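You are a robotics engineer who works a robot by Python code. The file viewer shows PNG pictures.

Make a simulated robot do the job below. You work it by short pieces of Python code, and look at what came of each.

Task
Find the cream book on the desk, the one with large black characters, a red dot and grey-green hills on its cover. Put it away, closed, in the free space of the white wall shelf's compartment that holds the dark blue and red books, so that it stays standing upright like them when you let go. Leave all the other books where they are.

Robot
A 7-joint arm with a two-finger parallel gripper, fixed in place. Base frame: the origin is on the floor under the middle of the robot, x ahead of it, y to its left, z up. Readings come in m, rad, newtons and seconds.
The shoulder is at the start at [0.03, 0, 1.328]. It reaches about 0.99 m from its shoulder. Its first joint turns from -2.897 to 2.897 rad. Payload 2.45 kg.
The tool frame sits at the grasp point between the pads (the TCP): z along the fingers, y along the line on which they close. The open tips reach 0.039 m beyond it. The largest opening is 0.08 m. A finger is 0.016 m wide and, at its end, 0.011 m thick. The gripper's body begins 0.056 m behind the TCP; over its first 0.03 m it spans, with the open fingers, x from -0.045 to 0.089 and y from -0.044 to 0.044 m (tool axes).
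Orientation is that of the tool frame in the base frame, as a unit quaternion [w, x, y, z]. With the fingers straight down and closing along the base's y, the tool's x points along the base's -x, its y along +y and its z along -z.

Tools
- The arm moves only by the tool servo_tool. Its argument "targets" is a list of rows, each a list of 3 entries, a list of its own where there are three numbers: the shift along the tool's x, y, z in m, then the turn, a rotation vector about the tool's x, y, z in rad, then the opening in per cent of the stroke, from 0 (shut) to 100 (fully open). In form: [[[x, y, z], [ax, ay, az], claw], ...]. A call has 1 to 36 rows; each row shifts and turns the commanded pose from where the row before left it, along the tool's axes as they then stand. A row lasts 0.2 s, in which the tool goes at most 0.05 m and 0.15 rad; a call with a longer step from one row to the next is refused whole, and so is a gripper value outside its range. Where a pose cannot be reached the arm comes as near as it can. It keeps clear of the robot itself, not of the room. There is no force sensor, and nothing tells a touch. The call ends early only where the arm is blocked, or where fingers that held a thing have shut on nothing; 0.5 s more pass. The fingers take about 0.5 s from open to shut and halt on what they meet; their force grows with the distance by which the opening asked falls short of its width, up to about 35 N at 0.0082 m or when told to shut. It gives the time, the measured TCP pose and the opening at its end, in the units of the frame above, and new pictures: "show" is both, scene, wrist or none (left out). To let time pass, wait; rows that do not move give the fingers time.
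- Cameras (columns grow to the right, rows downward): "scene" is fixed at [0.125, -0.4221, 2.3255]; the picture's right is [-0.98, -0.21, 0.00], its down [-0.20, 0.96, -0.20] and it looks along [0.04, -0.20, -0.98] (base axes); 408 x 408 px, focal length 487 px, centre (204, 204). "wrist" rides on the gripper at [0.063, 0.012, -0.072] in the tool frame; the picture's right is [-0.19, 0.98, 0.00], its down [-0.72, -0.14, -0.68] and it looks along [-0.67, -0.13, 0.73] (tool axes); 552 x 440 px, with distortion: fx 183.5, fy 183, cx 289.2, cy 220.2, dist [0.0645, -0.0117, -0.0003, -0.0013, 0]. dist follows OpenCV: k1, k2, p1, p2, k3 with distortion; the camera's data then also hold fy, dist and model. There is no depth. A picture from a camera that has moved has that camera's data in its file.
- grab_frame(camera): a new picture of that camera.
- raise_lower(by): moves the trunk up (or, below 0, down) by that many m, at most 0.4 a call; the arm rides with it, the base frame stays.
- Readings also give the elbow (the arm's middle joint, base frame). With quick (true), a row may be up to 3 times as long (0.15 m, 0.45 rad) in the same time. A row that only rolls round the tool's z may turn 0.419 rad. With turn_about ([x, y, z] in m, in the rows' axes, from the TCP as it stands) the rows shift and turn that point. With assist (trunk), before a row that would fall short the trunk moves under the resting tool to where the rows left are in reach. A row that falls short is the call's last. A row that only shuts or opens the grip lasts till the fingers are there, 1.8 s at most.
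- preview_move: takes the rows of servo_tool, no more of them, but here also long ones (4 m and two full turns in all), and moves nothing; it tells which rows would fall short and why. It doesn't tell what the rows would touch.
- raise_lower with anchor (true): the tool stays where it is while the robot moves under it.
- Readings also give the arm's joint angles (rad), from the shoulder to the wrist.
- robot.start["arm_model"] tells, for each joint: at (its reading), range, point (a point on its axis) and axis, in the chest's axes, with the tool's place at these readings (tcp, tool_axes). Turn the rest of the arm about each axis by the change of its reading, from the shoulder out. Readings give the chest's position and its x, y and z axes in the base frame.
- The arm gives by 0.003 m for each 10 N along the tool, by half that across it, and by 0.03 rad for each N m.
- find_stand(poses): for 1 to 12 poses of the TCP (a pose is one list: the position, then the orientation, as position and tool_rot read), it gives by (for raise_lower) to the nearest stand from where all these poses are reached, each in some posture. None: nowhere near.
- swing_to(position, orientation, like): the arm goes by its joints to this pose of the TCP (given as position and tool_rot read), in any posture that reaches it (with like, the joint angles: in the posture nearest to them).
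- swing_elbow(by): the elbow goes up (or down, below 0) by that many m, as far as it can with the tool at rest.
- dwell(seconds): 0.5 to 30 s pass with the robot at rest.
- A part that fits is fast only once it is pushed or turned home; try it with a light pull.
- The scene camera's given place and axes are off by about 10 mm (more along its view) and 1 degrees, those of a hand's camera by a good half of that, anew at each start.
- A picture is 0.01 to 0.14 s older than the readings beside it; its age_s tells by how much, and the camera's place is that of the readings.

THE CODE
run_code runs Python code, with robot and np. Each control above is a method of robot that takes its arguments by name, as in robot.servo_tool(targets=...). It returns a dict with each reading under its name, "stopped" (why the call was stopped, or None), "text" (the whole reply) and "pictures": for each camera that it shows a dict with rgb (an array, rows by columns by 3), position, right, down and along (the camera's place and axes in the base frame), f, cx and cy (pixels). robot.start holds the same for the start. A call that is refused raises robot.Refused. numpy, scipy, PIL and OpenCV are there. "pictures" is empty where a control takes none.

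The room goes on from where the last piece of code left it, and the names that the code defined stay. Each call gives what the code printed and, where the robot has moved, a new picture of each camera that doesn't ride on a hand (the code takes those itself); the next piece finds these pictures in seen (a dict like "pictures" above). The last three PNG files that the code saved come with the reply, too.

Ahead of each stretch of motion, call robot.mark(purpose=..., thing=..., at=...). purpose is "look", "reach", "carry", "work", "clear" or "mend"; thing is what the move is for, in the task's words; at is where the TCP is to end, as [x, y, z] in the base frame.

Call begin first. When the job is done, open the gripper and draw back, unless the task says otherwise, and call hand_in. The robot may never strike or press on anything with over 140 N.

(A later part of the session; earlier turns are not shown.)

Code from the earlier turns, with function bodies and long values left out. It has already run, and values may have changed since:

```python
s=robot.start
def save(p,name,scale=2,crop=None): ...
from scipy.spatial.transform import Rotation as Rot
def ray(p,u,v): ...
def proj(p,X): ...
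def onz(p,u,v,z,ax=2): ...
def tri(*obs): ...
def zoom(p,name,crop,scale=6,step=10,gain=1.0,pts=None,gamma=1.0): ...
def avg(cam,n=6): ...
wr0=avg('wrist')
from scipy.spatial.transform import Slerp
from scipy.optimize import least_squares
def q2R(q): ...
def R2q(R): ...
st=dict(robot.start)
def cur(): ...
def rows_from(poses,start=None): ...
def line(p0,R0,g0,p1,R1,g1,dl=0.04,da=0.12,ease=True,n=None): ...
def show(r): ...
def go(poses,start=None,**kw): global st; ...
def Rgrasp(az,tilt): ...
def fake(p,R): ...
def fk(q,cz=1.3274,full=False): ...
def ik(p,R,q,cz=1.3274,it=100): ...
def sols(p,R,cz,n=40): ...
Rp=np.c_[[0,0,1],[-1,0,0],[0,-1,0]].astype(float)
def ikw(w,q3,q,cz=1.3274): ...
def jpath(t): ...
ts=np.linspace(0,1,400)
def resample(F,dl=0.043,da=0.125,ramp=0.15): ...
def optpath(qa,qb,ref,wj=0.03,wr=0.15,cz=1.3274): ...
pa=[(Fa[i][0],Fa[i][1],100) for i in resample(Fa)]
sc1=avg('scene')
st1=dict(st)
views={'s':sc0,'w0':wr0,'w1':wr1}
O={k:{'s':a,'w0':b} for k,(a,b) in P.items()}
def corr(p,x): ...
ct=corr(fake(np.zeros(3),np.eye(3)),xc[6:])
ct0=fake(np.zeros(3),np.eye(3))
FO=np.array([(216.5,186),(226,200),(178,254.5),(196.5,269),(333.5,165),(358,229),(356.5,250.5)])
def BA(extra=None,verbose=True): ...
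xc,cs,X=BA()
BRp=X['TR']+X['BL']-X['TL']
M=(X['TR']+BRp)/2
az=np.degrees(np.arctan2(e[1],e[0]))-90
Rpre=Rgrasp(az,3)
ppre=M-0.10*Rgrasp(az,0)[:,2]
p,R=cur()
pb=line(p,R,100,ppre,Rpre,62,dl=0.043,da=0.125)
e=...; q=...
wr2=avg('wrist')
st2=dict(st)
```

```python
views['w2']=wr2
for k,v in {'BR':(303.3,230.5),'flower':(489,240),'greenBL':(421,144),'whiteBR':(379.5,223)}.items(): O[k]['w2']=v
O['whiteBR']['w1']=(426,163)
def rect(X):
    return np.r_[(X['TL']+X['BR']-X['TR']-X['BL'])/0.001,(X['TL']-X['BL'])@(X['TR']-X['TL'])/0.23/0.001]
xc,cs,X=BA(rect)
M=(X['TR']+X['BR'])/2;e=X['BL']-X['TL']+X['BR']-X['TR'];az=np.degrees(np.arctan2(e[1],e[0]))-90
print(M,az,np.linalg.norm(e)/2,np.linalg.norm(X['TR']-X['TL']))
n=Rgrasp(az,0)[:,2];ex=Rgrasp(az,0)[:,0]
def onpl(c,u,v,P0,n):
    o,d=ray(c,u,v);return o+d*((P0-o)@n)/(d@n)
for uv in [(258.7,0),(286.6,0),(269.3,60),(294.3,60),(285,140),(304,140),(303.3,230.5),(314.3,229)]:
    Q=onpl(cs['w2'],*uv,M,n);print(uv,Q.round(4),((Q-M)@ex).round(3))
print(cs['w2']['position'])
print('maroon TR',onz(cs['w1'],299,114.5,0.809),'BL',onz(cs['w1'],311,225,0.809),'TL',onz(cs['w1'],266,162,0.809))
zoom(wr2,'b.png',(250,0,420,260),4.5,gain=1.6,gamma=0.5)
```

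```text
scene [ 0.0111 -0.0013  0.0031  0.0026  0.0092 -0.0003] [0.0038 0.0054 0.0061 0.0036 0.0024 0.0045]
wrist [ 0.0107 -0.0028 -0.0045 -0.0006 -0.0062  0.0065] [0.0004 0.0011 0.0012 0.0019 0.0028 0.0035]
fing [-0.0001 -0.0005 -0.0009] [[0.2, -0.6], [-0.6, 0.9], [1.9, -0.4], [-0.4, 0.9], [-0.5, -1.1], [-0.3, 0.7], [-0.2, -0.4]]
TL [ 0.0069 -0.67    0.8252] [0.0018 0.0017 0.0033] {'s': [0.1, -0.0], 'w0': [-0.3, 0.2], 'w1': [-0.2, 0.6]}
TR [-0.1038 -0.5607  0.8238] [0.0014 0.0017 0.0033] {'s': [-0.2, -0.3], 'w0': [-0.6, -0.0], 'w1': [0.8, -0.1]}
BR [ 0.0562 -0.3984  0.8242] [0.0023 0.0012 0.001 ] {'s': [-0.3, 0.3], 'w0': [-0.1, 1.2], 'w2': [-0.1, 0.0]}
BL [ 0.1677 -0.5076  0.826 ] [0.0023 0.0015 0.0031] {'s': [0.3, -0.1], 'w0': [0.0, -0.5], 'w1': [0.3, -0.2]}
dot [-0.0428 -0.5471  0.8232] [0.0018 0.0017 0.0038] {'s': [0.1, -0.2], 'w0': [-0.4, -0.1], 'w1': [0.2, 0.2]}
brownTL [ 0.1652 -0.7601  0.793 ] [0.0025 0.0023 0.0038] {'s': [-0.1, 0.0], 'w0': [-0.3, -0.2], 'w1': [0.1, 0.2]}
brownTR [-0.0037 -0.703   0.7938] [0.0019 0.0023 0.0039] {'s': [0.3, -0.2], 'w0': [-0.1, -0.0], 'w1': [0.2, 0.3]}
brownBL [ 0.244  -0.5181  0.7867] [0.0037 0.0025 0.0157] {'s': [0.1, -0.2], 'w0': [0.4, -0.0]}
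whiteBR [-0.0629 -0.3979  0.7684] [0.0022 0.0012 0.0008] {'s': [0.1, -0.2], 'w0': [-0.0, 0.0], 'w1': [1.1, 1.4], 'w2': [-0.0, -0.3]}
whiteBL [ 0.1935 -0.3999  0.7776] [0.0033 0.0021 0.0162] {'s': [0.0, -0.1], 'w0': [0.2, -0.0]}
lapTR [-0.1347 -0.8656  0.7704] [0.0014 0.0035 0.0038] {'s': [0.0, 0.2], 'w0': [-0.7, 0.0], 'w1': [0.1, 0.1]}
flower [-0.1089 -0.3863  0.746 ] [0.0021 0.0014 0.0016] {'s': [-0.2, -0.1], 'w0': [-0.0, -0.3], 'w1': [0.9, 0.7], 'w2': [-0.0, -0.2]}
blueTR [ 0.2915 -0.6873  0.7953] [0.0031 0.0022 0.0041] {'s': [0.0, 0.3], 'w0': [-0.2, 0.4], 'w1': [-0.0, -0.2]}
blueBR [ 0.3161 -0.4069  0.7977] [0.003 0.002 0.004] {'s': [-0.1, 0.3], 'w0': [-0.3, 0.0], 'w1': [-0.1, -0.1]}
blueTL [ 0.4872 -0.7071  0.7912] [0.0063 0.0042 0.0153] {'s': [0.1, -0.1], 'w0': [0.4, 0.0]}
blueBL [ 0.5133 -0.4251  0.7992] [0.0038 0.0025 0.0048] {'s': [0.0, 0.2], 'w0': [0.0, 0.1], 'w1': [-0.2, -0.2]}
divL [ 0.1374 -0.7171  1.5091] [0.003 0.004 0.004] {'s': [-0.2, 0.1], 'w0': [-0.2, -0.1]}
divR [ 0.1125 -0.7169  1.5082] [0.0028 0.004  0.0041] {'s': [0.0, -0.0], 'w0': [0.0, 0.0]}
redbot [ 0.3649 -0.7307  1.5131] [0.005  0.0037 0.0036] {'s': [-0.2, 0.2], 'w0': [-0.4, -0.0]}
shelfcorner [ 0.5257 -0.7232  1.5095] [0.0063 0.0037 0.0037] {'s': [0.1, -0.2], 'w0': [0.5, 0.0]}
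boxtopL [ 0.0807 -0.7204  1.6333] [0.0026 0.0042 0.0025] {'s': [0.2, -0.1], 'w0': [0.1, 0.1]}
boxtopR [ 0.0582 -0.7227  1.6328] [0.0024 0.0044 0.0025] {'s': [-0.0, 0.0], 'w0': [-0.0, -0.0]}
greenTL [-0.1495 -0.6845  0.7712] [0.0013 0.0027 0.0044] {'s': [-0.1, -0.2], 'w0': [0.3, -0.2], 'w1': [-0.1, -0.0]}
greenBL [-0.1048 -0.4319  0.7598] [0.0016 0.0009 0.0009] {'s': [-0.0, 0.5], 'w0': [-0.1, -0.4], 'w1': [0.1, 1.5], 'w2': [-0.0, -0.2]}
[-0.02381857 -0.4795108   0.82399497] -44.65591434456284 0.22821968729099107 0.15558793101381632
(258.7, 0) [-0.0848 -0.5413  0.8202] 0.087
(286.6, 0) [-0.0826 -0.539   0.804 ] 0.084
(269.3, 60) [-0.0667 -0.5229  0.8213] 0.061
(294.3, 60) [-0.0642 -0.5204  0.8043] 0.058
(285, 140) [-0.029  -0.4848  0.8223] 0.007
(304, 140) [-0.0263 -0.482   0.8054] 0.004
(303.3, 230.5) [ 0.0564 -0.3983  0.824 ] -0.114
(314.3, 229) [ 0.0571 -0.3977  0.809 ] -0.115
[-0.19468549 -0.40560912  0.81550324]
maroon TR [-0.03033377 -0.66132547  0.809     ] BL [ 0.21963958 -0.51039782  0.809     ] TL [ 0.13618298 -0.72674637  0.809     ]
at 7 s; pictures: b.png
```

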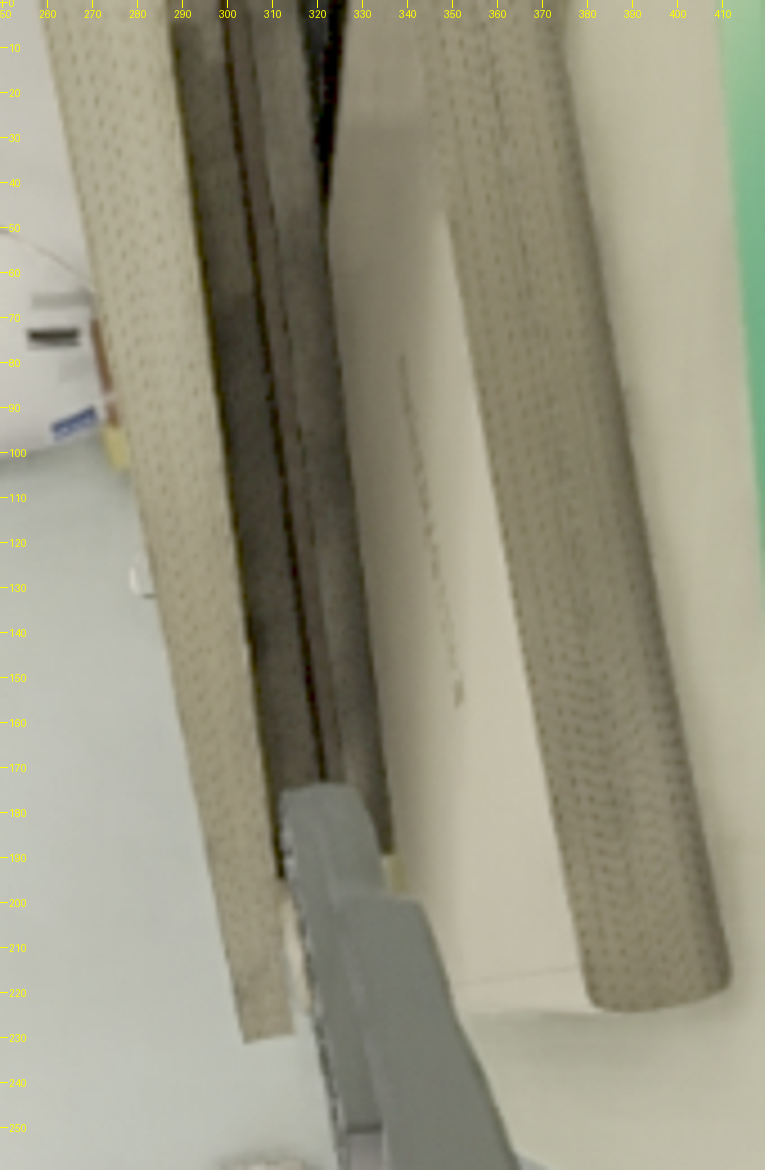

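```python
ct=corr(ct0,xc[6:]);print(ct['position'])
for nme,(u,v) in [('Ltip',(233,189)),('Rtip',(312,175.5)),('Rtip out',(328,174.5)),('Rstep',(343,200)),('Rbase',(326,250)),('Lbase',(202,266)),('Rout',(380,300))]:
    print(nme,onz(ct,u,v,0.007,0).round(4))
for uv in [(90,330),(410,305),(250,314)]: print(onz(ct,*uv,-0.056,2).round(4))
for uv in [(5,438),(493,438),(60,350),(432,325)]: print(onz(ct,*uv,0.023,0).round(4))
mBR=np.array([0.053,-0.445,0.80]);print(proj(cs['w2'],mBR),proj(cs['w2'],[0.075,-0.461,0.78]))
print(wr2['position']-fake(*cur())['position'],fk(np.array(st['joint angles']))[0]-cur()[0])
```

```text
[ 0.06597476  0.02348178 -0.07336585]
Ltip [ 0.007  -0.026   0.0287]
Rtip [0.007  0.0258 0.028 ]
Rtip out [0.007  0.0351 0.0258]
Rstep [ 0.007   0.0385 -0.0004]
Rbase [ 0.007   0.026  -0.0292]
Lbase [ 0.007  -0.0259 -0.0293]
Rout [ 0.007   0.0386 -0.0493]
[ 0.0224 -0.0375 -0.056 ]
[ 0.02    0.0408 -0.056 ]
[ 0.0215  0.0047 -0.056 ]
[ 0.023  -0.0386 -0.074 ]
[ 0.023   0.0418 -0.074 ]
[ 0.023  -0.0411 -0.0601]
[ 0.023   0.0417 -0.0608]
[[314.4572532  193.19609254]] [[325.64730171 182.15662069]]
[-9.43169564e-05 -1.89522204e-03 -1.17838439e-03] [ 0.00046281  0.0004535  -0.00049797]
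at 7 s; pictures: none, as the robot has not moved
```

```python
Rg=Rot.from_rotvec(n*0.0).as_matrix()@Rgrasp(az,2)
# half a degree of roll to follow the edge (bottom end a little higher)
Rt=Rot.from_rotvec(n*0.009).as_matrix()@Rg
if Rt[2,0]>0: Rt=Rot.from_rotvec(-n*0.009).as_matrix()@Rg
Rg=Rt;print(Rg.round(3))
def along(d,z): 
    a=M+n*d;a[2]=z;return a
pg=along(0.024,0.8195)
pc=[(along(-0.088,0.831),Rg,58),(along(-0.062,0.8235),Rg,55),(along(-0.032,0.8205),Rg,55),(along(-0.006,0.820),Rg,55),(along(0.014,0.8195),Rg,55),(pg,Rg,55)]
robot.mark(purpose='reach',thing='cream book',at=[float(a) for a in pg])
r=go(pc)
wr3=avg('wrist');st3=dict(st)
zoom(wr3,'a.png',(0,0,552,440),2.2,step=20,gain=1.4,gamma=0.8)
```

```text
[[-0.703 -0.019  0.711]
 [-0.711  0.031 -0.702]
 [-0.009 -0.999 -0.035]]
{'stopped': None, 'time_s': 8.5, 'position': [-0.009, -0.5003, 0.8193], 'tool_rot': [0.268, -0.273, 0.665, -0.642], 'width': 0.0432, 'joint angles': [2.403, 1.847, 0.354, 1.429, -1.669, -1.183, -1.676], 'elbow': [-0.2414, -0.2671, 1.1799], 'chest position': [0.0005, -0.0003, 1.3263]}
err [-0.0023 -0.0039 -0.0002] [-0.0037  0.0007 -0.0066]
at 9 s; pictures: scene, a.png
```

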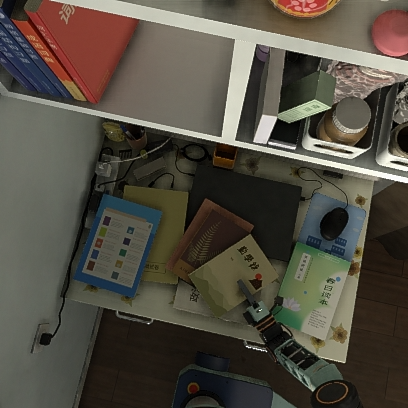

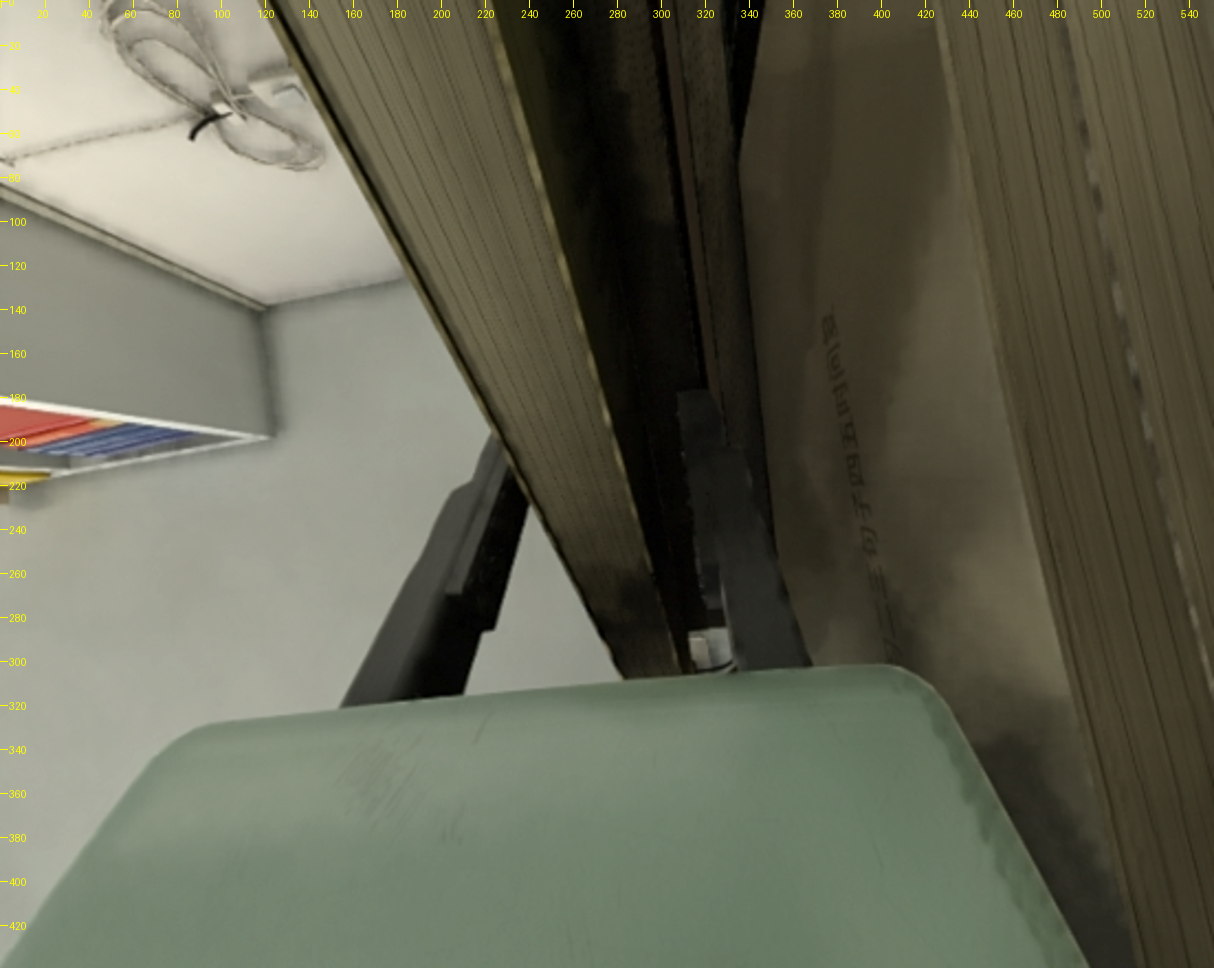

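```python
def apply(pose,rows):
    p,R=pose
    for d,a,g in rows: p=p+R@np.array(d);R=R@Rot.from_rotvec(a).as_matrix()
    return p,R
ps=lambda d:(np.array(d['position']),q2R(d['tool_rot']))
cmd=ps(s)
for pp,s0,s1 in((pa,s,st1),(pb,st1,st2),(pc,st2,st3)):
    cmd=apply(cmd,rows_from(pp,ps(s0)));print((ps(s1)[0]-cmd[0]).round(4),Rot.from_matrix(ps(s1)[1]@cmd[1].T).as_rotvec().round(4))
p,R=cur();zf=(R.T@(M-p));print('fore edge top in tool',zf)
for uv in [(119,0),(225,0),(182,123),(258,123),(241,230),(287,230),(283,308),(309,306)]:
    print(uv,onz(ct,*uv,zf[2],2).round(4))
```

```text
[0.001  0.0021 0.0031] [-0.0002 -0.0025  0.0012]
[ 0.0027  0.0029 -0.0008] [ 0.0019 -0.0006  0.0028]
[ 0.0007 -0.0008 -0.0011] [-0.0018  0.0001 -0.0038]
fore edge top in tool [-0.00423468 -0.00384307 -0.02532038]
(119, 0) [ 0.0755 -0.0026 -0.0253]
(225, 0) [ 0.0724  0.0142 -0.0253]
(182, 123) [ 0.0575 -0.0038 -0.0253]
(258, 123) [ 0.0543  0.0136 -0.0253]
(241, 230) [ 0.0205 -0.0043 -0.0253]
(287, 230) [ 0.017   0.0126 -0.0253]
(283, 308) [-0.0526 -0.0048 -0.0253]
(309, 306) [-0.0529  0.0118 -0.0253]
at 9 s; pictures: none, as the robot has not moved
```

```python
def go(poses,**kw):
    global st,cmd
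    rows=rows_from(poses,cmd)
    r=robot.servo_tool(targets=rows,**kw);st=r;show(r);cmd=apply(cmd,rows)
    p,R=cur();print('err',(p-poses[-1][0]).round(4),Rot.from_matrix(R@poses[-1][1].T).as_rotvec().round(4));return r
r=robot.servo_tool(targets=[[[0,0,0],[0,0,0],0]]);st=r;show(r)
wr4=avg('wrist',3);st4=dict(st)
if 0.01<r['width']<0.02:
    p,R=cmd;up=np.array([0,0,1.])
    robot.mark(purpose='carry',thing='cream book',at=[float(a) for a in p+0.08*up])
    r=go([(p+h*up,R,0) for h in(0.008,0.027,0.052,0.072,0.08)])
wr5=avg('wrist');sc5=avg('scene');st5=dict(st)
zoom(wr4,'a.png',(0,0,552,440),2,step=20,gain=1.4,gamma=0.8)
zoom(wr5,'b.png',(0,0,552,440),2,step=20,gain=1.4,gamma=0.8)
zoom(sc5,'c.png',(150,180,310,340),7,gain=1.5)
```

```text
{'stopped': None, 'time_s': 10.2, 'position': [-0.0084, -0.4998, 0.8192], 'tool_rot': [0.268, -0.274, 0.664, -0.642], 'width': 0.0159, 'joint angles': [2.402, 1.848, 0.354, 1.428, -1.669, -1.183, -1.676], 'elbow': [-0.2407, -0.2664, 1.1797], 'chest position': [0.0006, -0.0004, 1.3263]}
{'stopped': None, 'time_s': 11.7, 'position': [-0.0088, -0.499, 0.8991], 'tool_rot': [0.271, -0.275, 0.664, -0.64], 'width': 0.0159, 'joint angles': [2.447, 1.66, 0.38, 1.679, -1.623, -1.14, -1.731], 'elbow': [-0.2673, -0.2679, 1.2525], 'chest position': [0.0011, -0.0002, 1.3279]}
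err [ 0.0009  0.0005 -0.0013] [ 0.0001 -0.0008  0.0043]
at 12 s; pictures: scene, a.png, b.png, c.png
```

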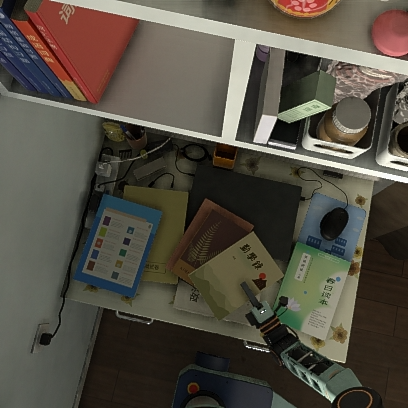

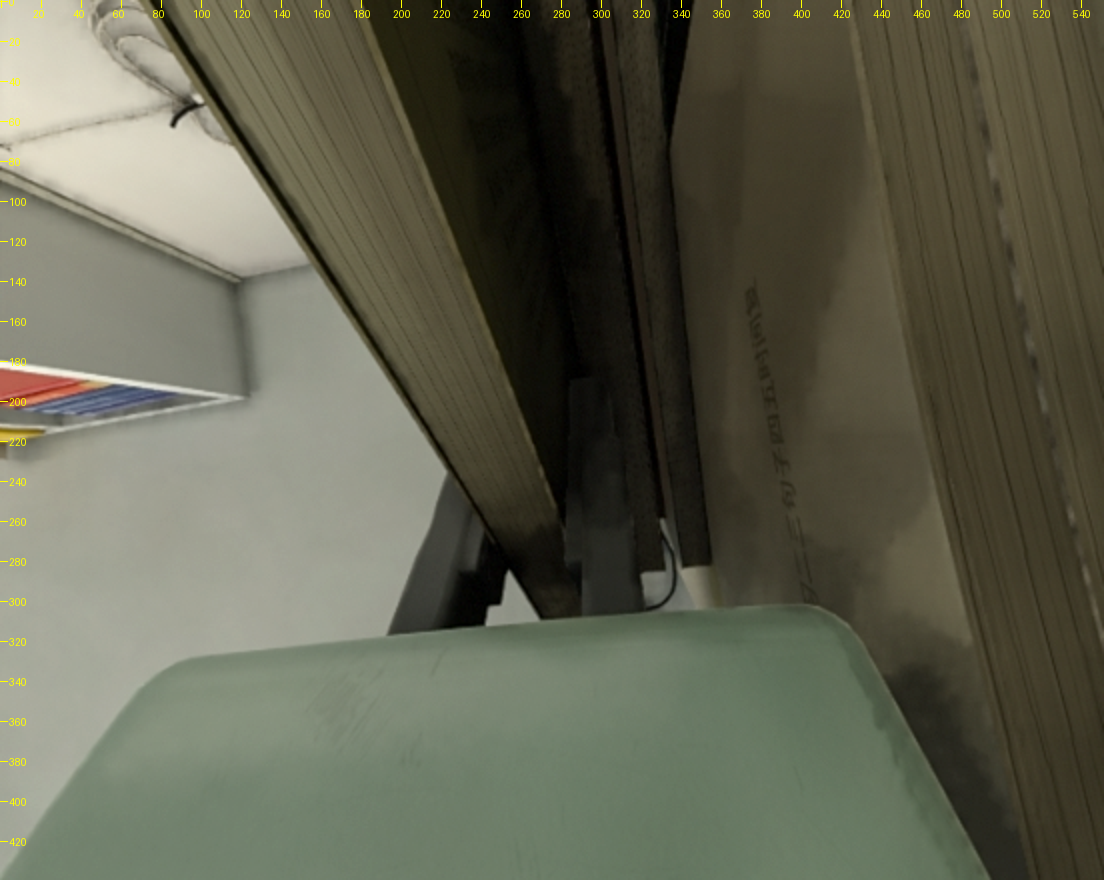

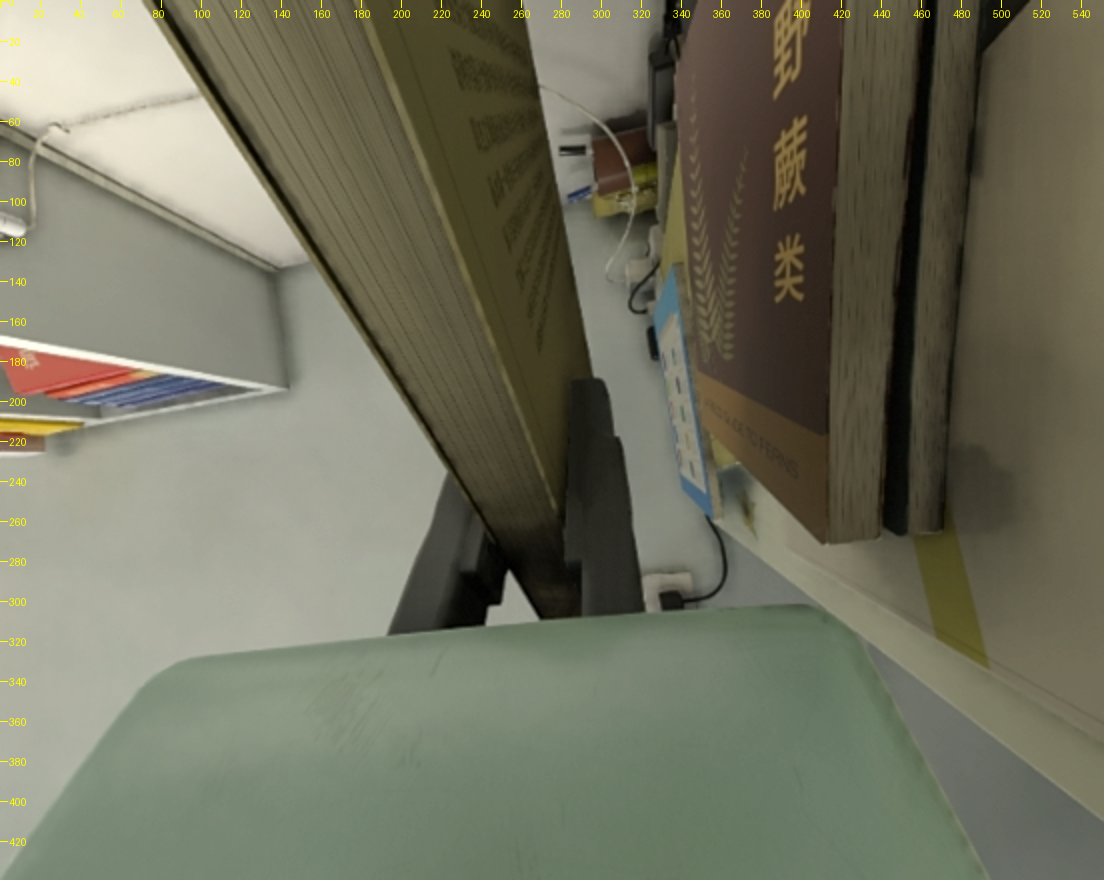

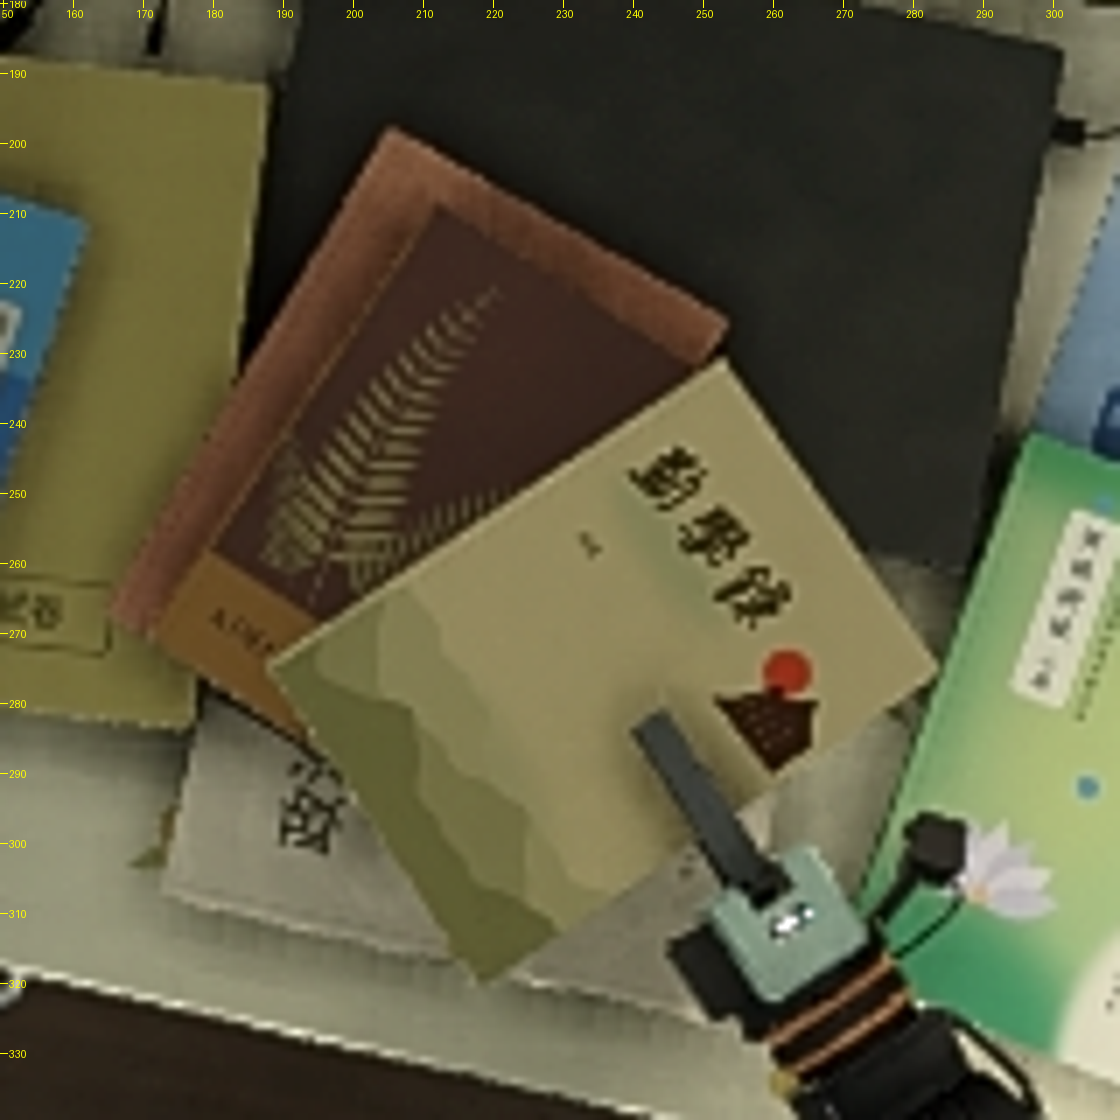

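```python
S=cs['s']
for nme,uv in [('floor L',(8,90.5)),('floor mid',(120,114.7)),('floor R',(221,136.3)),('red front',(96.5,103)),('red back',(139,19.5))]: print(nme,onz(S,*uv,1.511).round(4))
for nme,uv in [('top R',(234,38.5)),('top L',(50,0)),('red top',(35.5,11.5)),('red top l',(24,9.5))]: print(nme,onz(S,*uv,-0.719 if nme[0]=='t' else -0.731,1).round(4))
BK=np.array([[x,0,z] for x in(-0.118,0.110) for z in(-0.025,0.131)])
pf=np.array([0.325,-0.545,1.655])
p,R=cmd
pl=line(p,R,0,pf,Rp,0,dl=0.043,da=0.125)
q=np.array(st['joint angles'])
for a,b,g in pl+line(pf,Rp,0,[0.33,-0.77,1.63],Rp,0):
    q,e=ik(a,b,q);B=BK@b.T+a;print(a.round(3),q.round(2),round(e,4),B[:,1].min().round(3),B[:,2].max().round(3),fk(q,full=True)[2][3].round(2))
print(robot.preview_move(targets=rows_from(pl+line(pf,Rp,0,[0.33,-0.77,1.63],Rp,0),cmd))['text'])
```

```text
floor L [ 0.525  -0.7223  1.511 ]
floor mid [ 0.3194 -0.7191  1.511 ]
floor R [ 0.137  -0.7167  1.511 ]
red front [ 0.3653 -0.7319  1.511 ]
red back [ 0.3295 -0.9073  1.511 ]
top R [ 0.1366 -0.719   1.8276]
top L [ 0.347  -0.719   1.8333]
red top [ 0.3848 -0.731   1.7815]
red top l [ 0.3996 -0.731   1.7809]
[-0.008 -0.5    0.904] [ 2.45  1.65  0.39  1.69 -1.61 -1.13 -1.74] 0.0 -0.67 0.905 [-0.27 -0.27  1.26]
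[-0.003 -0.5    0.915] [ 2.45  1.63  0.4   1.73 -1.58 -1.11 -1.79] 0.0 -0.671 0.919 [-0.27 -0.27  1.27]
[ 0.005 -0.502  0.934] [ 2.46  1.59  0.43  1.8  -1.53 -1.08 -1.87] 0.0 -0.672 0.942 [-0.27 -0.27  1.29]
[ 0.017 -0.503  0.961] [ 2.46  1.53  0.46  1.9  -1.45 -1.04 -1.99] 0.0 -0.674 0.975 [-0.28 -0.27  1.31]
[ 0.032 -0.505  0.995] [ 2.47  1.46  0.51  2.   -1.33 -1.01 -2.14] 0.0 -0.676 1.017 [-0.28 -0.27  1.34]
[ 0.049 -0.508  1.032] [ 2.46  1.38  0.56  2.11 -1.18 -0.99 -2.3 ] 0.0 -0.678 1.064 [-0.27 -0.27  1.37]
[ 0.066 -0.51   1.07 ] [ 2.44  1.3   0.62  2.2  -1.02 -1.   -2.45] 0.0 -0.68 1.11 [-0.26 -0.28  1.41]
[ 0.082 -0.512  1.108] [ 2.4   1.21  0.67  2.28 -0.85 -1.03 -2.57] 0.0 -0.681 1.156 [-0.24 -0.28  1.44]
[ 0.099 -0.514  1.146] [ 2.36  1.1   0.72  2.35 -0.69 -1.06 -2.66] 0.0 -0.682 1.202 [-0.22 -0.28  1.48]
[ 0.116 -0.517  1.183] [ 2.32  0.99  0.77  2.4  -0.53 -1.08 -2.73] 0.0 -0.683 1.247 [-0.19 -0.28  1.53]
[ 0.133 -0.519  1.221] [ 2.27  0.88  0.82  2.43 -0.37 -1.09 -2.79] 0.0 -0.684 1.292 [-0.16 -0.27  1.57]
[ 0.149 -0.521  1.259] [ 2.23  0.75  0.87  2.45 -0.22 -1.08 -2.83] 0.0 -0.684 1.337 [-0.13 -0.25  1.61]
[ 0.166 -0.523  1.297] [ 2.18  0.63  0.91  2.44 -0.07 -1.05 -2.86] 0.0 -0.684 1.381 [-0.09 -0.23  1.64]
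[ 0.183 -0.526  1.334] [ 2.14  0.5   0.94  2.42  0.07 -1.   -2.91] 0.0 -0.684 1.424 [-0.06 -0.2   1.67]
[ 0.199 -0.528  1.372] [ 2.09  0.39  0.96  2.39  0.21 -0.93 -2.98] 0.0 -0.683 1.467 [-0.03 -0.17  1.69]
[ 0.216 -0.53   1.41 ] [ 1.92  0.25  0.81  2.34  0.32 -0.84 -3.  ] 0.0 -0.683 1.509 [ 0.02 -0.13  1.71]
[ 0.233 -0.533  1.447] [ 1.3   0.13  0.19  2.27  0.41 -0.73 -3.  ] 0.0054 -0.682 1.55 [ 0.06 -0.09  1.72]
[ 0.25  -0.535  1.485] [ 0.11  0.17 -1.02  2.2   0.47 -0.61 -3.  ] 0.0036 -0.681 1.591 [ 0.12 -0.04  1.72]
[ 0.266 -0.537  1.523] [-0.23  0.32 -1.42  2.12  0.52 -0.47 -3.  ] 0.0 -0.68 1.631 [ 0.17 -0.01  1.71]
[ 0.283 -0.539  1.561] [-0.31  0.46 -1.57  2.03  0.55 -0.33 -3.  ] 0.0 -0.679 1.67 [0.21 0.02 1.69]
[ 0.298 -0.541  1.595] [-0.32  0.57 -1.65  1.94  0.57 -0.22 -3.  ] 0.0 -0.678 1.705 [0.25 0.03 1.67]
[ 0.31  -0.543  1.621] [-0.3   0.65 -1.7   1.86  0.58 -0.13 -3.  ] 0.0 -0.677 1.731 [0.27 0.03 1.65]
[ 0.318 -0.544  1.64 ] [-0.28  0.7  -1.74  1.81  0.58 -0.07 -3.  ] 0.0 -0.677 1.75 [0.29 0.04 1.64]
[ 0.323 -0.545  1.651] [-0.27  0.73 -1.75  1.78  0.59 -0.03 -3.  ] 0.0 -0.676 1.761 [0.3  0.03 1.63]
[ 0.325 -0.545  1.655] [-0.27  0.74 -1.76  1.76  0.59 -0.02 -3.  ] 0.0 -0.676 1.765 [0.3  0.03 1.63]
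[ 0.325 -0.556  1.654] [-0.23  0.74 -1.73  1.74  0.58 -0.02 -3.  ] 0.0 -0.687 1.764 [0.3  0.02 1.63]
[ 0.326 -0.588  1.65 ] [-0.11  0.73 -1.64  1.67  0.59 -0.03 -3.  ] 0.0 -0.719 1.76 [ 0.3  -0.01  1.63]
[ 0.327 -0.623  1.646] [ 0.02  0.73 -1.54  1.58  0.59 -0.03 -3.  ] 0.0 -0.754 1.756 [ 0.3  -0.04  1.63]
[ 0.328 -0.658  1.642] [ 0.15  0.75 -1.45  1.49  0.59 -0.02 -2.99] 0.0 -0.788 1.753 [ 0.3  -0.08  1.62]
[ 0.328 -0.692  1.639] [ 0.27  0.78 -1.38  1.38  0.6  -0.   -2.98] 0.0 -0.823 1.749 [ 0.3  -0.11  1.61]
[ 0.329 -0.727  1.635] [ 0.39  0.83 -1.32  1.26  0.61  0.03 -2.96] 0.0 -0.858 1.745 [ 0.3  -0.15  1.6 ]
[ 0.33  -0.759  1.631] [ 0.49  0.88 -1.29  1.13  0.64  0.08 -2.94] 0.0 -0.89 1.741 [ 0.29 -0.18  1.58]
[ 0.33 -0.77  1.63] [ 0.53  0.9  -1.29  1.09  0.64  0.09 -2.93] 0.0 -0.901 1.74 [ 0.29 -0.2   1.57]
every row is in reach
at 12 s; pictures: scene
```

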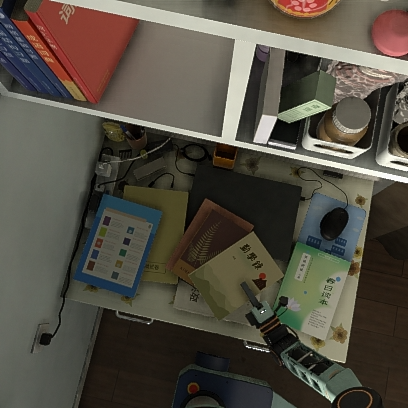

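```python
print(onz(cs['w0'],214.5,284.3,1.511),onz(cs['w0'],188,284.3,1.511))
pf=np.array([0.30,-0.545,1.655])
sols(pf,Rp,1.3274,60)
qa=np.array(st['joint angles']);p,R=cmd
qa,_=ik(p,R,qa)
for qg in([1.3,0.3,0.5,1.8,-2.3,0.9,-1.2],[1.6,0.4,0.9,1.8,-2.3,0.9,-1.2]):
    qb,e=ik(pf,Rp,qg);print('qb',qb.round(2),e)
    sl=Slerp([0,1],Rot.from_matrix([R,Rp]))
    jp=optpath(qa,qb,lambda t:(p+(pf-p)*t,sl(t).as_matrix()),wj=0.1,wr=0.08)
    F=[fk(jp(t)) for t in ts];idx=resample(F)
    for i in idx:
        a,b=F[i];B=BK@b.T+a;print(a.round(3),b[:,2].round(2),jp(ts[i]).round(2),B[:,1].min().round(3),B[:,2].min().round(3),B[:,2].max().round(3),B[:,0].max().round(3))
    print(robot.preview_move(targets=rows_from([(*F[i],0) for i in idx]+[([0.3,-0.77,1.63],Rp,0)],cmd))['text'])
```

```text
[ 0.36891166 -0.73212671  1.511     ] [ 0.35173946 -0.80178829  1.511     ]
[ 0.36  1.62 -2.57  1.81  2.11  1.13  2.72] [ 0.4  -0.16  1.34]
[ 0.36  1.62 -2.57  1.81 -1.03 -1.13 -0.42] [ 0.4  -0.16  1.34]
[ 0.36  1.62 -2.57  1.81  2.11  1.13  2.72] [ 0.4  -0.16  1.34]
[ 0.34  1.61 -2.55  1.81 -1.04 -1.11 -0.43] [ 0.41 -0.16  1.34]
[ 0.34  1.61 -2.54  1.81  2.1   1.11  2.71] [ 0.41 -0.16  1.35]
[ 0.27  1.56 -2.47  1.81  2.06  1.03  2.66] [ 0.41 -0.13  1.36]
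[ 0.04  1.32 -2.22  1.81  1.93  0.71  2.47] [ 0.42 -0.05  1.45]
[-0.08  1.14 -2.07  1.81  1.87  0.48  2.33] [ 0.39 -0.    1.51]
[-0.11  1.09 -2.03  1.81  1.87  0.42  2.29] [0.38 0.   1.53]
[-0.24  0.81 -1.85  1.81 -1.06 -0.13 -1.31] [0.32 0.03 1.61]
[-0.24  0.81 -1.85  1.81 -1.04 -0.12 -1.33] [0.32 0.03 1.62]
[-0.27  0.75 -1.81  1.81 -0.67 -0.08 -1.75] [0.3  0.03 1.63]
[-0.27  0.74 -1.8   1.81 -0.46 -0.07 -1.97] [0.3  0.03 1.63]
[-0.28  0.72 -1.8   1.81  2.86  0.06  0.98] [0.29 0.03 1.64]
[-0.29  0.69 -1.78  1.81 -2.86  0.06  0.4 ] [0.28 0.03 1.65]
[-0.29  0.69 -1.78  1.81 -2.86  0.06  0.4 ] [0.28 0.03 1.65]
[-0.3   0.65 -1.75  1.81  0.78 -0.08  3.  ] [0.27 0.03 1.65]
[ 0.58  0.07 -0.35  1.81  1.21 -0.7   2.05] [ 0.08 -0.05  1.73]
[ 0.59  0.07 -0.33  1.81 -1.93  0.7  -1.09] [ 0.08 -0.05  1.73]
[ 0.8   0.07 -0.11  1.81 -1.93  0.72 -1.1 ] [ 0.07 -0.05  1.73]
[ 1.41  0.08  0.53  1.81  1.19 -0.76  2.02] [ 0.06 -0.06  1.73]
[ 1.53  0.08  0.67  1.81  1.19 -0.77  2.01] [ 0.06 -0.06  1.73]
[ 1.53  0.08  0.67  1.81  1.19 -0.77  2.01] [ 0.06 -0.06  1.73]
[ 1.58  0.09  0.72  1.81  1.19 -0.78  2.01] [ 0.06 -0.06  1.73]
[ 1.6   0.09  0.75  1.81 -1.96  0.78 -1.13] [ 0.06 -0.06  1.73]
[ 1.95  0.14  1.15  1.81  1.16 -0.85  1.97] [ 0.04 -0.08  1.73]
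[ 2.    0.16  1.21  1.81 -1.99  0.87 -1.18] [ 0.03 -0.09  1.73]
[ 2.86 -0.69  1.37  1.81  0.31 -0.06 -2.78] [0.28 0.03 1.65]
[ 2.85 -0.68  1.37  1.81 -2.66  0.07  0.19] [0.28 0.03 1.65]
[ 2.84 -0.65  1.39  1.81  0.78 -0.08  3.  ] [0.27 0.03 1.65]
[ 2.11  0.25  1.41  1.81  1.11 -0.96  1.9 ] [ 0.01 -0.11  1.72]
[ 2.81 -0.52  1.48  1.81  1.22 -0.21  2.46] [0.23 0.03 1.68]
[ 2.13  0.56  1.69  1.81  0.96 -1.24  1.72] [-0.05 -0.2   1.67]
[ 2.1   0.66  1.75  1.81 -2.24  1.33 -1.49] [-0.06 -0.23  1.65]
[ 2.04  0.85  1.87  1.81  0.78 -1.48  1.51] [-0.07 -0.28  1.61]
[ 1.98  0.97  1.95  1.81  0.68 -1.58  1.4 ] [-0.07 -0.31  1.57]
[ 1.91  1.11  2.05  1.81  0.55 -1.67  1.27] [-0.05 -0.35  1.52]
[ 1.83  1.24  2.14  1.81  0.42 -1.75  1.13] [-0.03 -0.37  1.48]
[ 1.81  1.27  2.17  1.81  0.39 -1.76  1.09] [-0.03 -0.38  1.47]
[ 1.73  1.37  2.26  1.81  0.26 -1.81  0.96] [-0.   -0.39  1.43]
[ 1.65  1.46  2.35  1.81  0.14 -1.83  0.83] [ 0.03 -0.4   1.4 ]
[ 1.45  1.62  2.57  1.81 -0.14 -1.83  0.54] [ 0.1  -0.4   1.34]
[ 1.45  1.62  2.57  1.81 -0.14 -1.83  0.54] [ 0.1  -0.4   1.34]
qb [ 1.4   0.08  0.53  1.81 -1.95  0.76 -1.12] 6.8398569704237e-06
[-0.006 -0.503  0.914] [ 0.72 -0.69 -0.05] [ 2.43  1.61  0.38  1.71 -1.61 -1.12 -1.73] -0.673 0.907 0.916 0.17
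[ 0.003 -0.509  0.94 ] [ 0.74 -0.67 -0.09] [ 2.4   1.53  0.38  1.77 -1.58 -1.09 -1.72] -0.678 0.927 0.943 0.179
[ 0.018 -0.514  0.979] [ 0.76 -0.63 -0.16] [ 2.35  1.4   0.38  1.87 -1.53 -1.04 -1.72] -0.681 0.956 0.985 0.193
[ 0.034 -0.516  1.017] [ 0.78 -0.59 -0.22] [ 2.3   1.27  0.38  1.96 -1.49 -0.98 -1.71] -0.682 0.983 1.027 0.206
[ 0.051 -0.517  1.057] [ 0.78 -0.56 -0.3 ] [ 2.25  1.13  0.39  2.04 -1.44 -0.92 -1.69] -0.681 1.009 1.072 0.219
[ 0.067 -0.518  1.096] [ 0.76 -0.53 -0.37] [ 2.21  0.99  0.4   2.11 -1.4  -0.86 -1.67] -0.68 1.034 1.118 0.229
[ 0.082 -0.519  1.133] [ 0.74 -0.51 -0.43] [ 2.16  0.85  0.4   2.16 -1.37 -0.79 -1.64] -0.68 1.056 1.163 0.237
[ 0.098 -0.521  1.173] [ 0.7  -0.51 -0.5 ] [ 2.11  0.71  0.42  2.19 -1.35 -0.71 -1.61] -0.682 1.08 1.211 0.243
[ 0.114 -0.524  1.213] [ 0.65 -0.52 -0.55] [ 2.06  0.58  0.43  2.21 -1.33 -0.62 -1.57] -0.686 1.104 1.261 0.248
[ 0.13  -0.526  1.251] [ 0.6  -0.54 -0.59] [ 2.    0.46  0.44  2.22 -1.33 -0.53 -1.53] -0.69 1.128 1.308 0.253
[ 0.146 -0.529  1.289] [ 0.54 -0.57 -0.62] [ 1.95  0.35  0.45  2.21 -1.34 -0.43 -1.49] -0.694 1.153 1.356 0.256
[ 0.163 -0.531  1.328] [ 0.47 -0.62 -0.63] [ 1.9   0.26  0.47  2.19 -1.36 -0.33 -1.45] -0.698 1.18 1.404 0.26
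[ 0.18  -0.533  1.366] [ 0.4  -0.67 -0.62] [ 1.84  0.18  0.48  2.17 -1.39 -0.22 -1.4 ] -0.701 1.21 1.45 0.263
[ 0.196 -0.534  1.403] [ 0.34 -0.72 -0.6 ] [ 1.78  0.12  0.49  2.14 -1.43 -0.1  -1.36] -0.704 1.242 1.496 0.265
[ 0.212 -0.536  1.441] [ 0.27 -0.78 -0.56] [ 1.73  0.07  0.5   2.1  -1.49  0.02 -1.32] -0.706 1.276 1.54 0.267
[ 0.227 -0.539  1.478] [ 0.21 -0.84 -0.5 ] [ 1.67  0.04  0.5   2.06 -1.55  0.15 -1.28] -0.707 1.313 1.582 0.269
[ 0.242 -0.542  1.514] [ 0.16 -0.89 -0.42] [ 1.61  0.03  0.51  2.01 -1.63  0.27 -1.24] -0.707 1.354 1.623 0.272
[ 0.256 -0.545  1.551] [ 0.11 -0.94 -0.33] [ 1.55  0.03  0.52  1.96 -1.71  0.4  -1.2 ] -0.705 1.397 1.663 0.277
[ 0.271 -0.547  1.586] [ 0.07 -0.97 -0.22] [ 1.5   0.04  0.52  1.91 -1.79  0.53 -1.17] -0.7 1.442 1.699 0.283
[ 0.285 -0.548  1.62 ] [ 0.03 -0.99 -0.12] [ 1.45  0.06  0.52  1.86 -1.87  0.64 -1.15] -0.691 1.488 1.732 0.29
[ 0.295 -0.546  1.643] [ 0.01 -1.   -0.04] [ 1.42  0.07  0.53  1.83 -1.92  0.72 -1.13] -0.682 1.52 1.754 0.297
[ 0.3   -0.545  1.655] [ 0. -1.  0.] [ 1.4   0.08  0.53  1.81 -1.95  0.76 -1.12] -0.676 1.537 1.765 0.3
every row is in reach
qb [ 1.79  0.11  0.95  1.81 -1.97  0.81 -1.15] 8.768249635967952e-08
[-0.006 -0.503  0.914] [ 0.72 -0.69 -0.05] [ 2.44  1.62  0.39  1.71 -1.61 -1.12 -1.73] -0.673 0.907 0.916 0.17
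[ 0.003 -0.509  0.941] [ 0.74 -0.67 -0.09] [ 2.41  1.53  0.4   1.78 -1.58 -1.07 -1.72] -0.678 0.929 0.944 0.179
[ 0.018 -0.514  0.98 ] [ 0.76 -0.63 -0.15] [ 2.38  1.41  0.42  1.87 -1.55 -1.01 -1.71] -0.682 0.958 0.986 0.193
[ 0.034 -0.516  1.019] [ 0.78 -0.59 -0.22] [ 2.35  1.29  0.44  1.96 -1.52 -0.94 -1.7 ] -0.682 0.986 1.028 0.207
[ 0.05  -0.517  1.057] [ 0.78 -0.55 -0.28] [ 2.32  1.16  0.46  2.03 -1.48 -0.87 -1.68] -0.68 1.013 1.071 0.219
[ 0.067 -0.518  1.097] [ 0.77 -0.52 -0.35] [ 2.29  1.02  0.49  2.1  -1.45 -0.79 -1.66] -0.679 1.038 1.117 0.23
[ 0.082 -0.519  1.135] [ 0.75 -0.5  -0.42] [ 2.26  0.89  0.52  2.15 -1.43 -0.71 -1.63] -0.679 1.061 1.162 0.238
[ 0.098 -0.521  1.174] [ 0.72 -0.5  -0.49] [ 2.23  0.76  0.55  2.18 -1.41 -0.63 -1.6 ] -0.681 1.084 1.211 0.245
[ 0.113 -0.523  1.212] [ 0.67 -0.5  -0.55] [ 2.2   0.63  0.59  2.2  -1.4  -0.54 -1.56] -0.684 1.106 1.258 0.249
[ 0.13  -0.526  1.252] [ 0.61 -0.53 -0.6 ] [ 2.16  0.51  0.63  2.21 -1.4  -0.44 -1.52] -0.689 1.129 1.308 0.253
[ 0.146 -0.529  1.289] [ 0.54 -0.56 -0.63] [ 2.13  0.39  0.67  2.2  -1.4  -0.35 -1.47] -0.694 1.153 1.356 0.255
[ 0.162 -0.532  1.325] [ 0.47 -0.61 -0.64] [ 2.1   0.3   0.7   2.19 -1.42 -0.25 -1.43] -0.698 1.177 1.401 0.256
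[ 0.178 -0.534  1.362] [ 0.39 -0.66 -0.64] [ 2.07  0.22  0.74  2.16 -1.45 -0.14 -1.39] -0.703 1.205 1.447 0.257
[ 0.194 -0.537  1.398] [ 0.32 -0.72 -0.61] [ 2.03  0.15  0.77  2.13 -1.48 -0.03 -1.35] -0.706 1.234 1.491 0.259
[ 0.21  -0.539  1.433] [ 0.25 -0.78 -0.57] [ 2.    0.11  0.8   2.1  -1.53  0.08 -1.31] -0.709 1.267 1.533 0.26
[ 0.225 -0.541  1.469] [ 0.2  -0.84 -0.51] [ 1.97  0.07  0.82  2.06 -1.59  0.2  -1.27] -0.71 1.303 1.573 0.263
[ 0.241 -0.544  1.506] [ 0.14 -0.89 -0.43] [ 1.93  0.06  0.85  2.01 -1.65  0.32 -1.24] -0.709 1.344 1.615 0.268
[ 0.257 -0.546  1.543] [ 0.1  -0.94 -0.34] [ 1.89  0.06  0.88  1.96 -1.72  0.44 -1.21] -0.706 1.388 1.655 0.274
[ 0.272 -0.548  1.58 ] [ 0.06 -0.97 -0.23] [ 1.86  0.07  0.9   1.91 -1.8   0.57 -1.19] -0.701 1.436 1.693 0.282
[ 0.287 -0.548  1.618] [ 0.03 -0.99 -0.11] [ 1.82  0.09  0.93  1.86 -1.89  0.69 -1.17] -0.691 1.486 1.73 0.291
[ 0.296 -0.546  1.643] [ 0.01 -1.   -0.04] [ 1.8   0.1   0.94  1.83 -1.94  0.77 -1.15] -0.681 1.521 1.754 0.297
[ 0.3   -0.545  1.655] [ 0. -1.  0.] [ 1.79  0.11  0.95  1.81 -1.97  0.81 -1.15] -0.676 1.537 1.765 0.3
every row is in reach
at 12 s; pictures: scene
```

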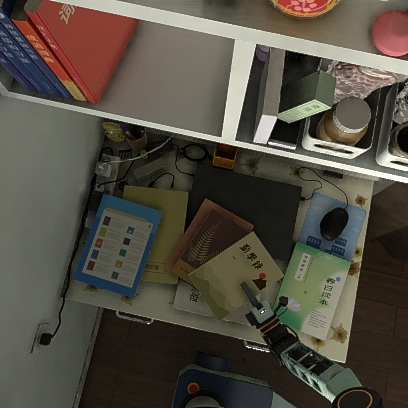

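```python
pf=np.array([0.313,-0.54,1.655])
qb,e=ik(pf,Rp,[1.6,0.1,0.75,1.8,-1.96,0.8,-1.13]);print(qb.round(2),e)
p,R=cmd;sl=Slerp([0,1],Rot.from_matrix([R,Rp]))
jp=optpath(qa,qb,lambda t:(p+(pf-p)*t+np.array([0,0.055*np.sin(np.pi*t**1.4),0]),sl(t).as_matrix()),wj=0.1,wr=0.08)
F=[fk(jp(t)) for t in ts];idx=resample(F,dl=0.04,da=0.115)
for i in idx:
    a,b=F[i];B=BK@b.T+a;print(a.round(3),b[:,2].round(2),jp(ts[i]).round(2),B[:,1].min().round(3),B[:,2].min().round(3),B[:,2].max().round(3))
pcar=[(*F[i],0) for i in idx]
print(robot.preview_move(targets=rows_from(pcar+line(pf,Rp,0,[0.313,-0.77,1.63],Rp,0),cmd))['text'])
```

```text
[ 1.58  0.1   0.76  1.8  -1.94  0.82 -1.15] 8.895622516961989e-07
[-0.005 -0.502  0.914] [ 0.72 -0.69 -0.06] [ 2.43  1.61  0.38  1.72 -1.6  -1.12 -1.73] -0.672 0.906 0.916
[ 0.003 -0.504  0.938] [ 0.74 -0.67 -0.1 ] [ 2.4   1.53  0.38  1.78 -1.57 -1.09 -1.72] -0.673 0.924 0.941
[ 0.017 -0.505  0.973] [ 0.76 -0.63 -0.17] [ 2.36  1.4   0.37  1.89 -1.52 -1.04 -1.72] -0.672 0.951 0.978
[ 0.033 -0.502  1.01 ] [ 0.77 -0.59 -0.24] [ 2.31  1.27  0.37  1.99 -1.48 -0.98 -1.71] -0.667 0.977 1.018
[ 0.047 -0.498  1.045] [ 0.77 -0.56 -0.31] [ 2.27  1.14  0.37  2.07 -1.43 -0.93 -1.7 ] -0.661 1.001 1.056
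[ 0.062 -0.494  1.08 ] [ 0.76 -0.53 -0.38] [ 2.22  1.01  0.37  2.15 -1.39 -0.87 -1.69] -0.655 1.023 1.096
[ 0.077 -0.489  1.116] [ 0.74 -0.5  -0.44] [ 2.18  0.87  0.38  2.22 -1.36 -0.81 -1.66] -0.648 1.046 1.139
[ 0.092 -0.485  1.151] [ 0.71 -0.49 -0.5 ] [ 2.14  0.74  0.4   2.27 -1.33 -0.74 -1.64] -0.644 1.067 1.18
[ 0.107 -0.481  1.186] [ 0.67 -0.49 -0.56] [ 2.09  0.6   0.41  2.31 -1.3  -0.67 -1.61] -0.64 1.088 1.224
[ 0.123 -0.478  1.222] [ 0.62 -0.5  -0.6 ] [ 2.05  0.47  0.44  2.34 -1.29 -0.59 -1.57] -0.639 1.109 1.269
[ 0.138 -0.477  1.257] [ 0.57 -0.52 -0.64] [ 2.    0.35  0.46  2.35 -1.28 -0.5  -1.53] -0.639 1.13 1.313
[ 0.154 -0.476  1.292] [ 0.51 -0.56 -0.66] [ 1.96  0.24  0.49  2.35 -1.29 -0.41 -1.49] -0.64 1.153 1.358
[ 0.17  -0.476  1.325] [ 0.45 -0.6  -0.66] [ 1.92  0.14  0.51  2.33 -1.31 -0.31 -1.45] -0.643 1.175 1.4
[ 0.185 -0.477  1.358] [ 0.39 -0.65 -0.65] [ 1.88  0.07  0.54  2.31 -1.33 -0.21 -1.41] -0.646 1.2 1.441
[ 0.199 -0.48   1.39 ] [ 0.33 -0.7  -0.63] [ 1.84  0.01  0.56  2.27 -1.37 -0.11 -1.37] -0.649 1.226 1.48
[ 0.214 -0.484  1.423] [ 0.27 -0.76 -0.59] [ 1.8  -0.03  0.59  2.23 -1.42 -0.   -1.33] -0.654 1.257 1.521
[ 0.228 -0.489  1.455] [ 0.22 -0.81 -0.54] [ 1.77 -0.05  0.62  2.19 -1.47  0.11 -1.3 ] -0.658 1.288 1.558
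[ 0.243 -0.496  1.489] [ 0.18 -0.86 -0.48] [ 1.73 -0.06  0.64  2.13 -1.54  0.22 -1.27] -0.663 1.325 1.596
[ 0.259 -0.504  1.523] [ 0.14 -0.91 -0.4 ] [ 1.7  -0.05  0.67  2.07 -1.61  0.34 -1.24] -0.668 1.364 1.634
[ 0.274 -0.514  1.557] [ 0.1  -0.95 -0.3 ] [ 1.67 -0.02  0.69  2.   -1.69  0.46 -1.21] -0.672 1.405 1.67
[ 0.288 -0.524  1.591] [ 0.06 -0.98 -0.21] [ 1.64  0.01  0.72  1.93 -1.77  0.59 -1.19] -0.675 1.449 1.704
[ 0.301 -0.533  1.623] [ 0.03 -0.99 -0.1 ] [ 1.61  0.06  0.74  1.87 -1.86  0.7  -1.17] -0.675 1.492 1.735
[ 0.31  -0.538  1.646] [ 0.01 -1.   -0.03] [ 1.59  0.09  0.76  1.82 -1.92  0.78 -1.16] -0.673 1.524 1.756
[ 0.313 -0.54   1.655] [ 0. -1. -0.] [ 1.58  0.1   0.76  1.8  -1.94  0.82 -1.15] -0.671 1.537 1.765
every row is in reach
at 12 s; pictures: scene
```

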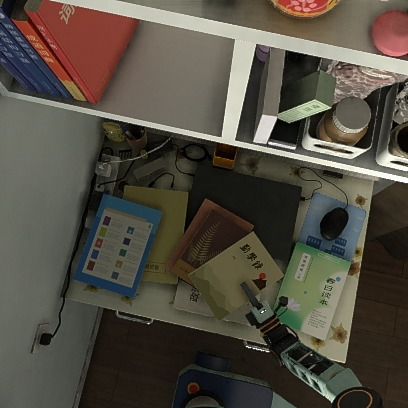

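```python
robot.mark(purpose='carry',thing='cream book',at=[float(a) for a in pf])
r=go(pcar)
wr6=avg('wrist');sc6=avg('scene');st6=dict(st)
zoom(wr6,'a.png',(0,0,552,440),2.3,step=20,gain=1.2,gamma=0.8)
zoom(sc6,'c.png',(0,60,240,300),5,gain=1.3)
```

```text
{'stopped': None, 'time_s': 17.0, 'position': [0.3128, -0.5401, 1.6561], 'tool_rot': [0.496, 0.502, -0.501, 0.501], 'width': 0.0159, 'joint angles': [1.782, 0.126, 0.99, 1.796, -1.946, 0.841, -1.173], 'elbow': [0.0466, -0.0767, 1.727], 'chest position': [0.0014, -0.0001, 1.3283]}
err [-0.0002 -0.0001  0.0011] [ 0.006 -0.004  0.006]
at 17 s; pictures: scene, a.png, c.png
```

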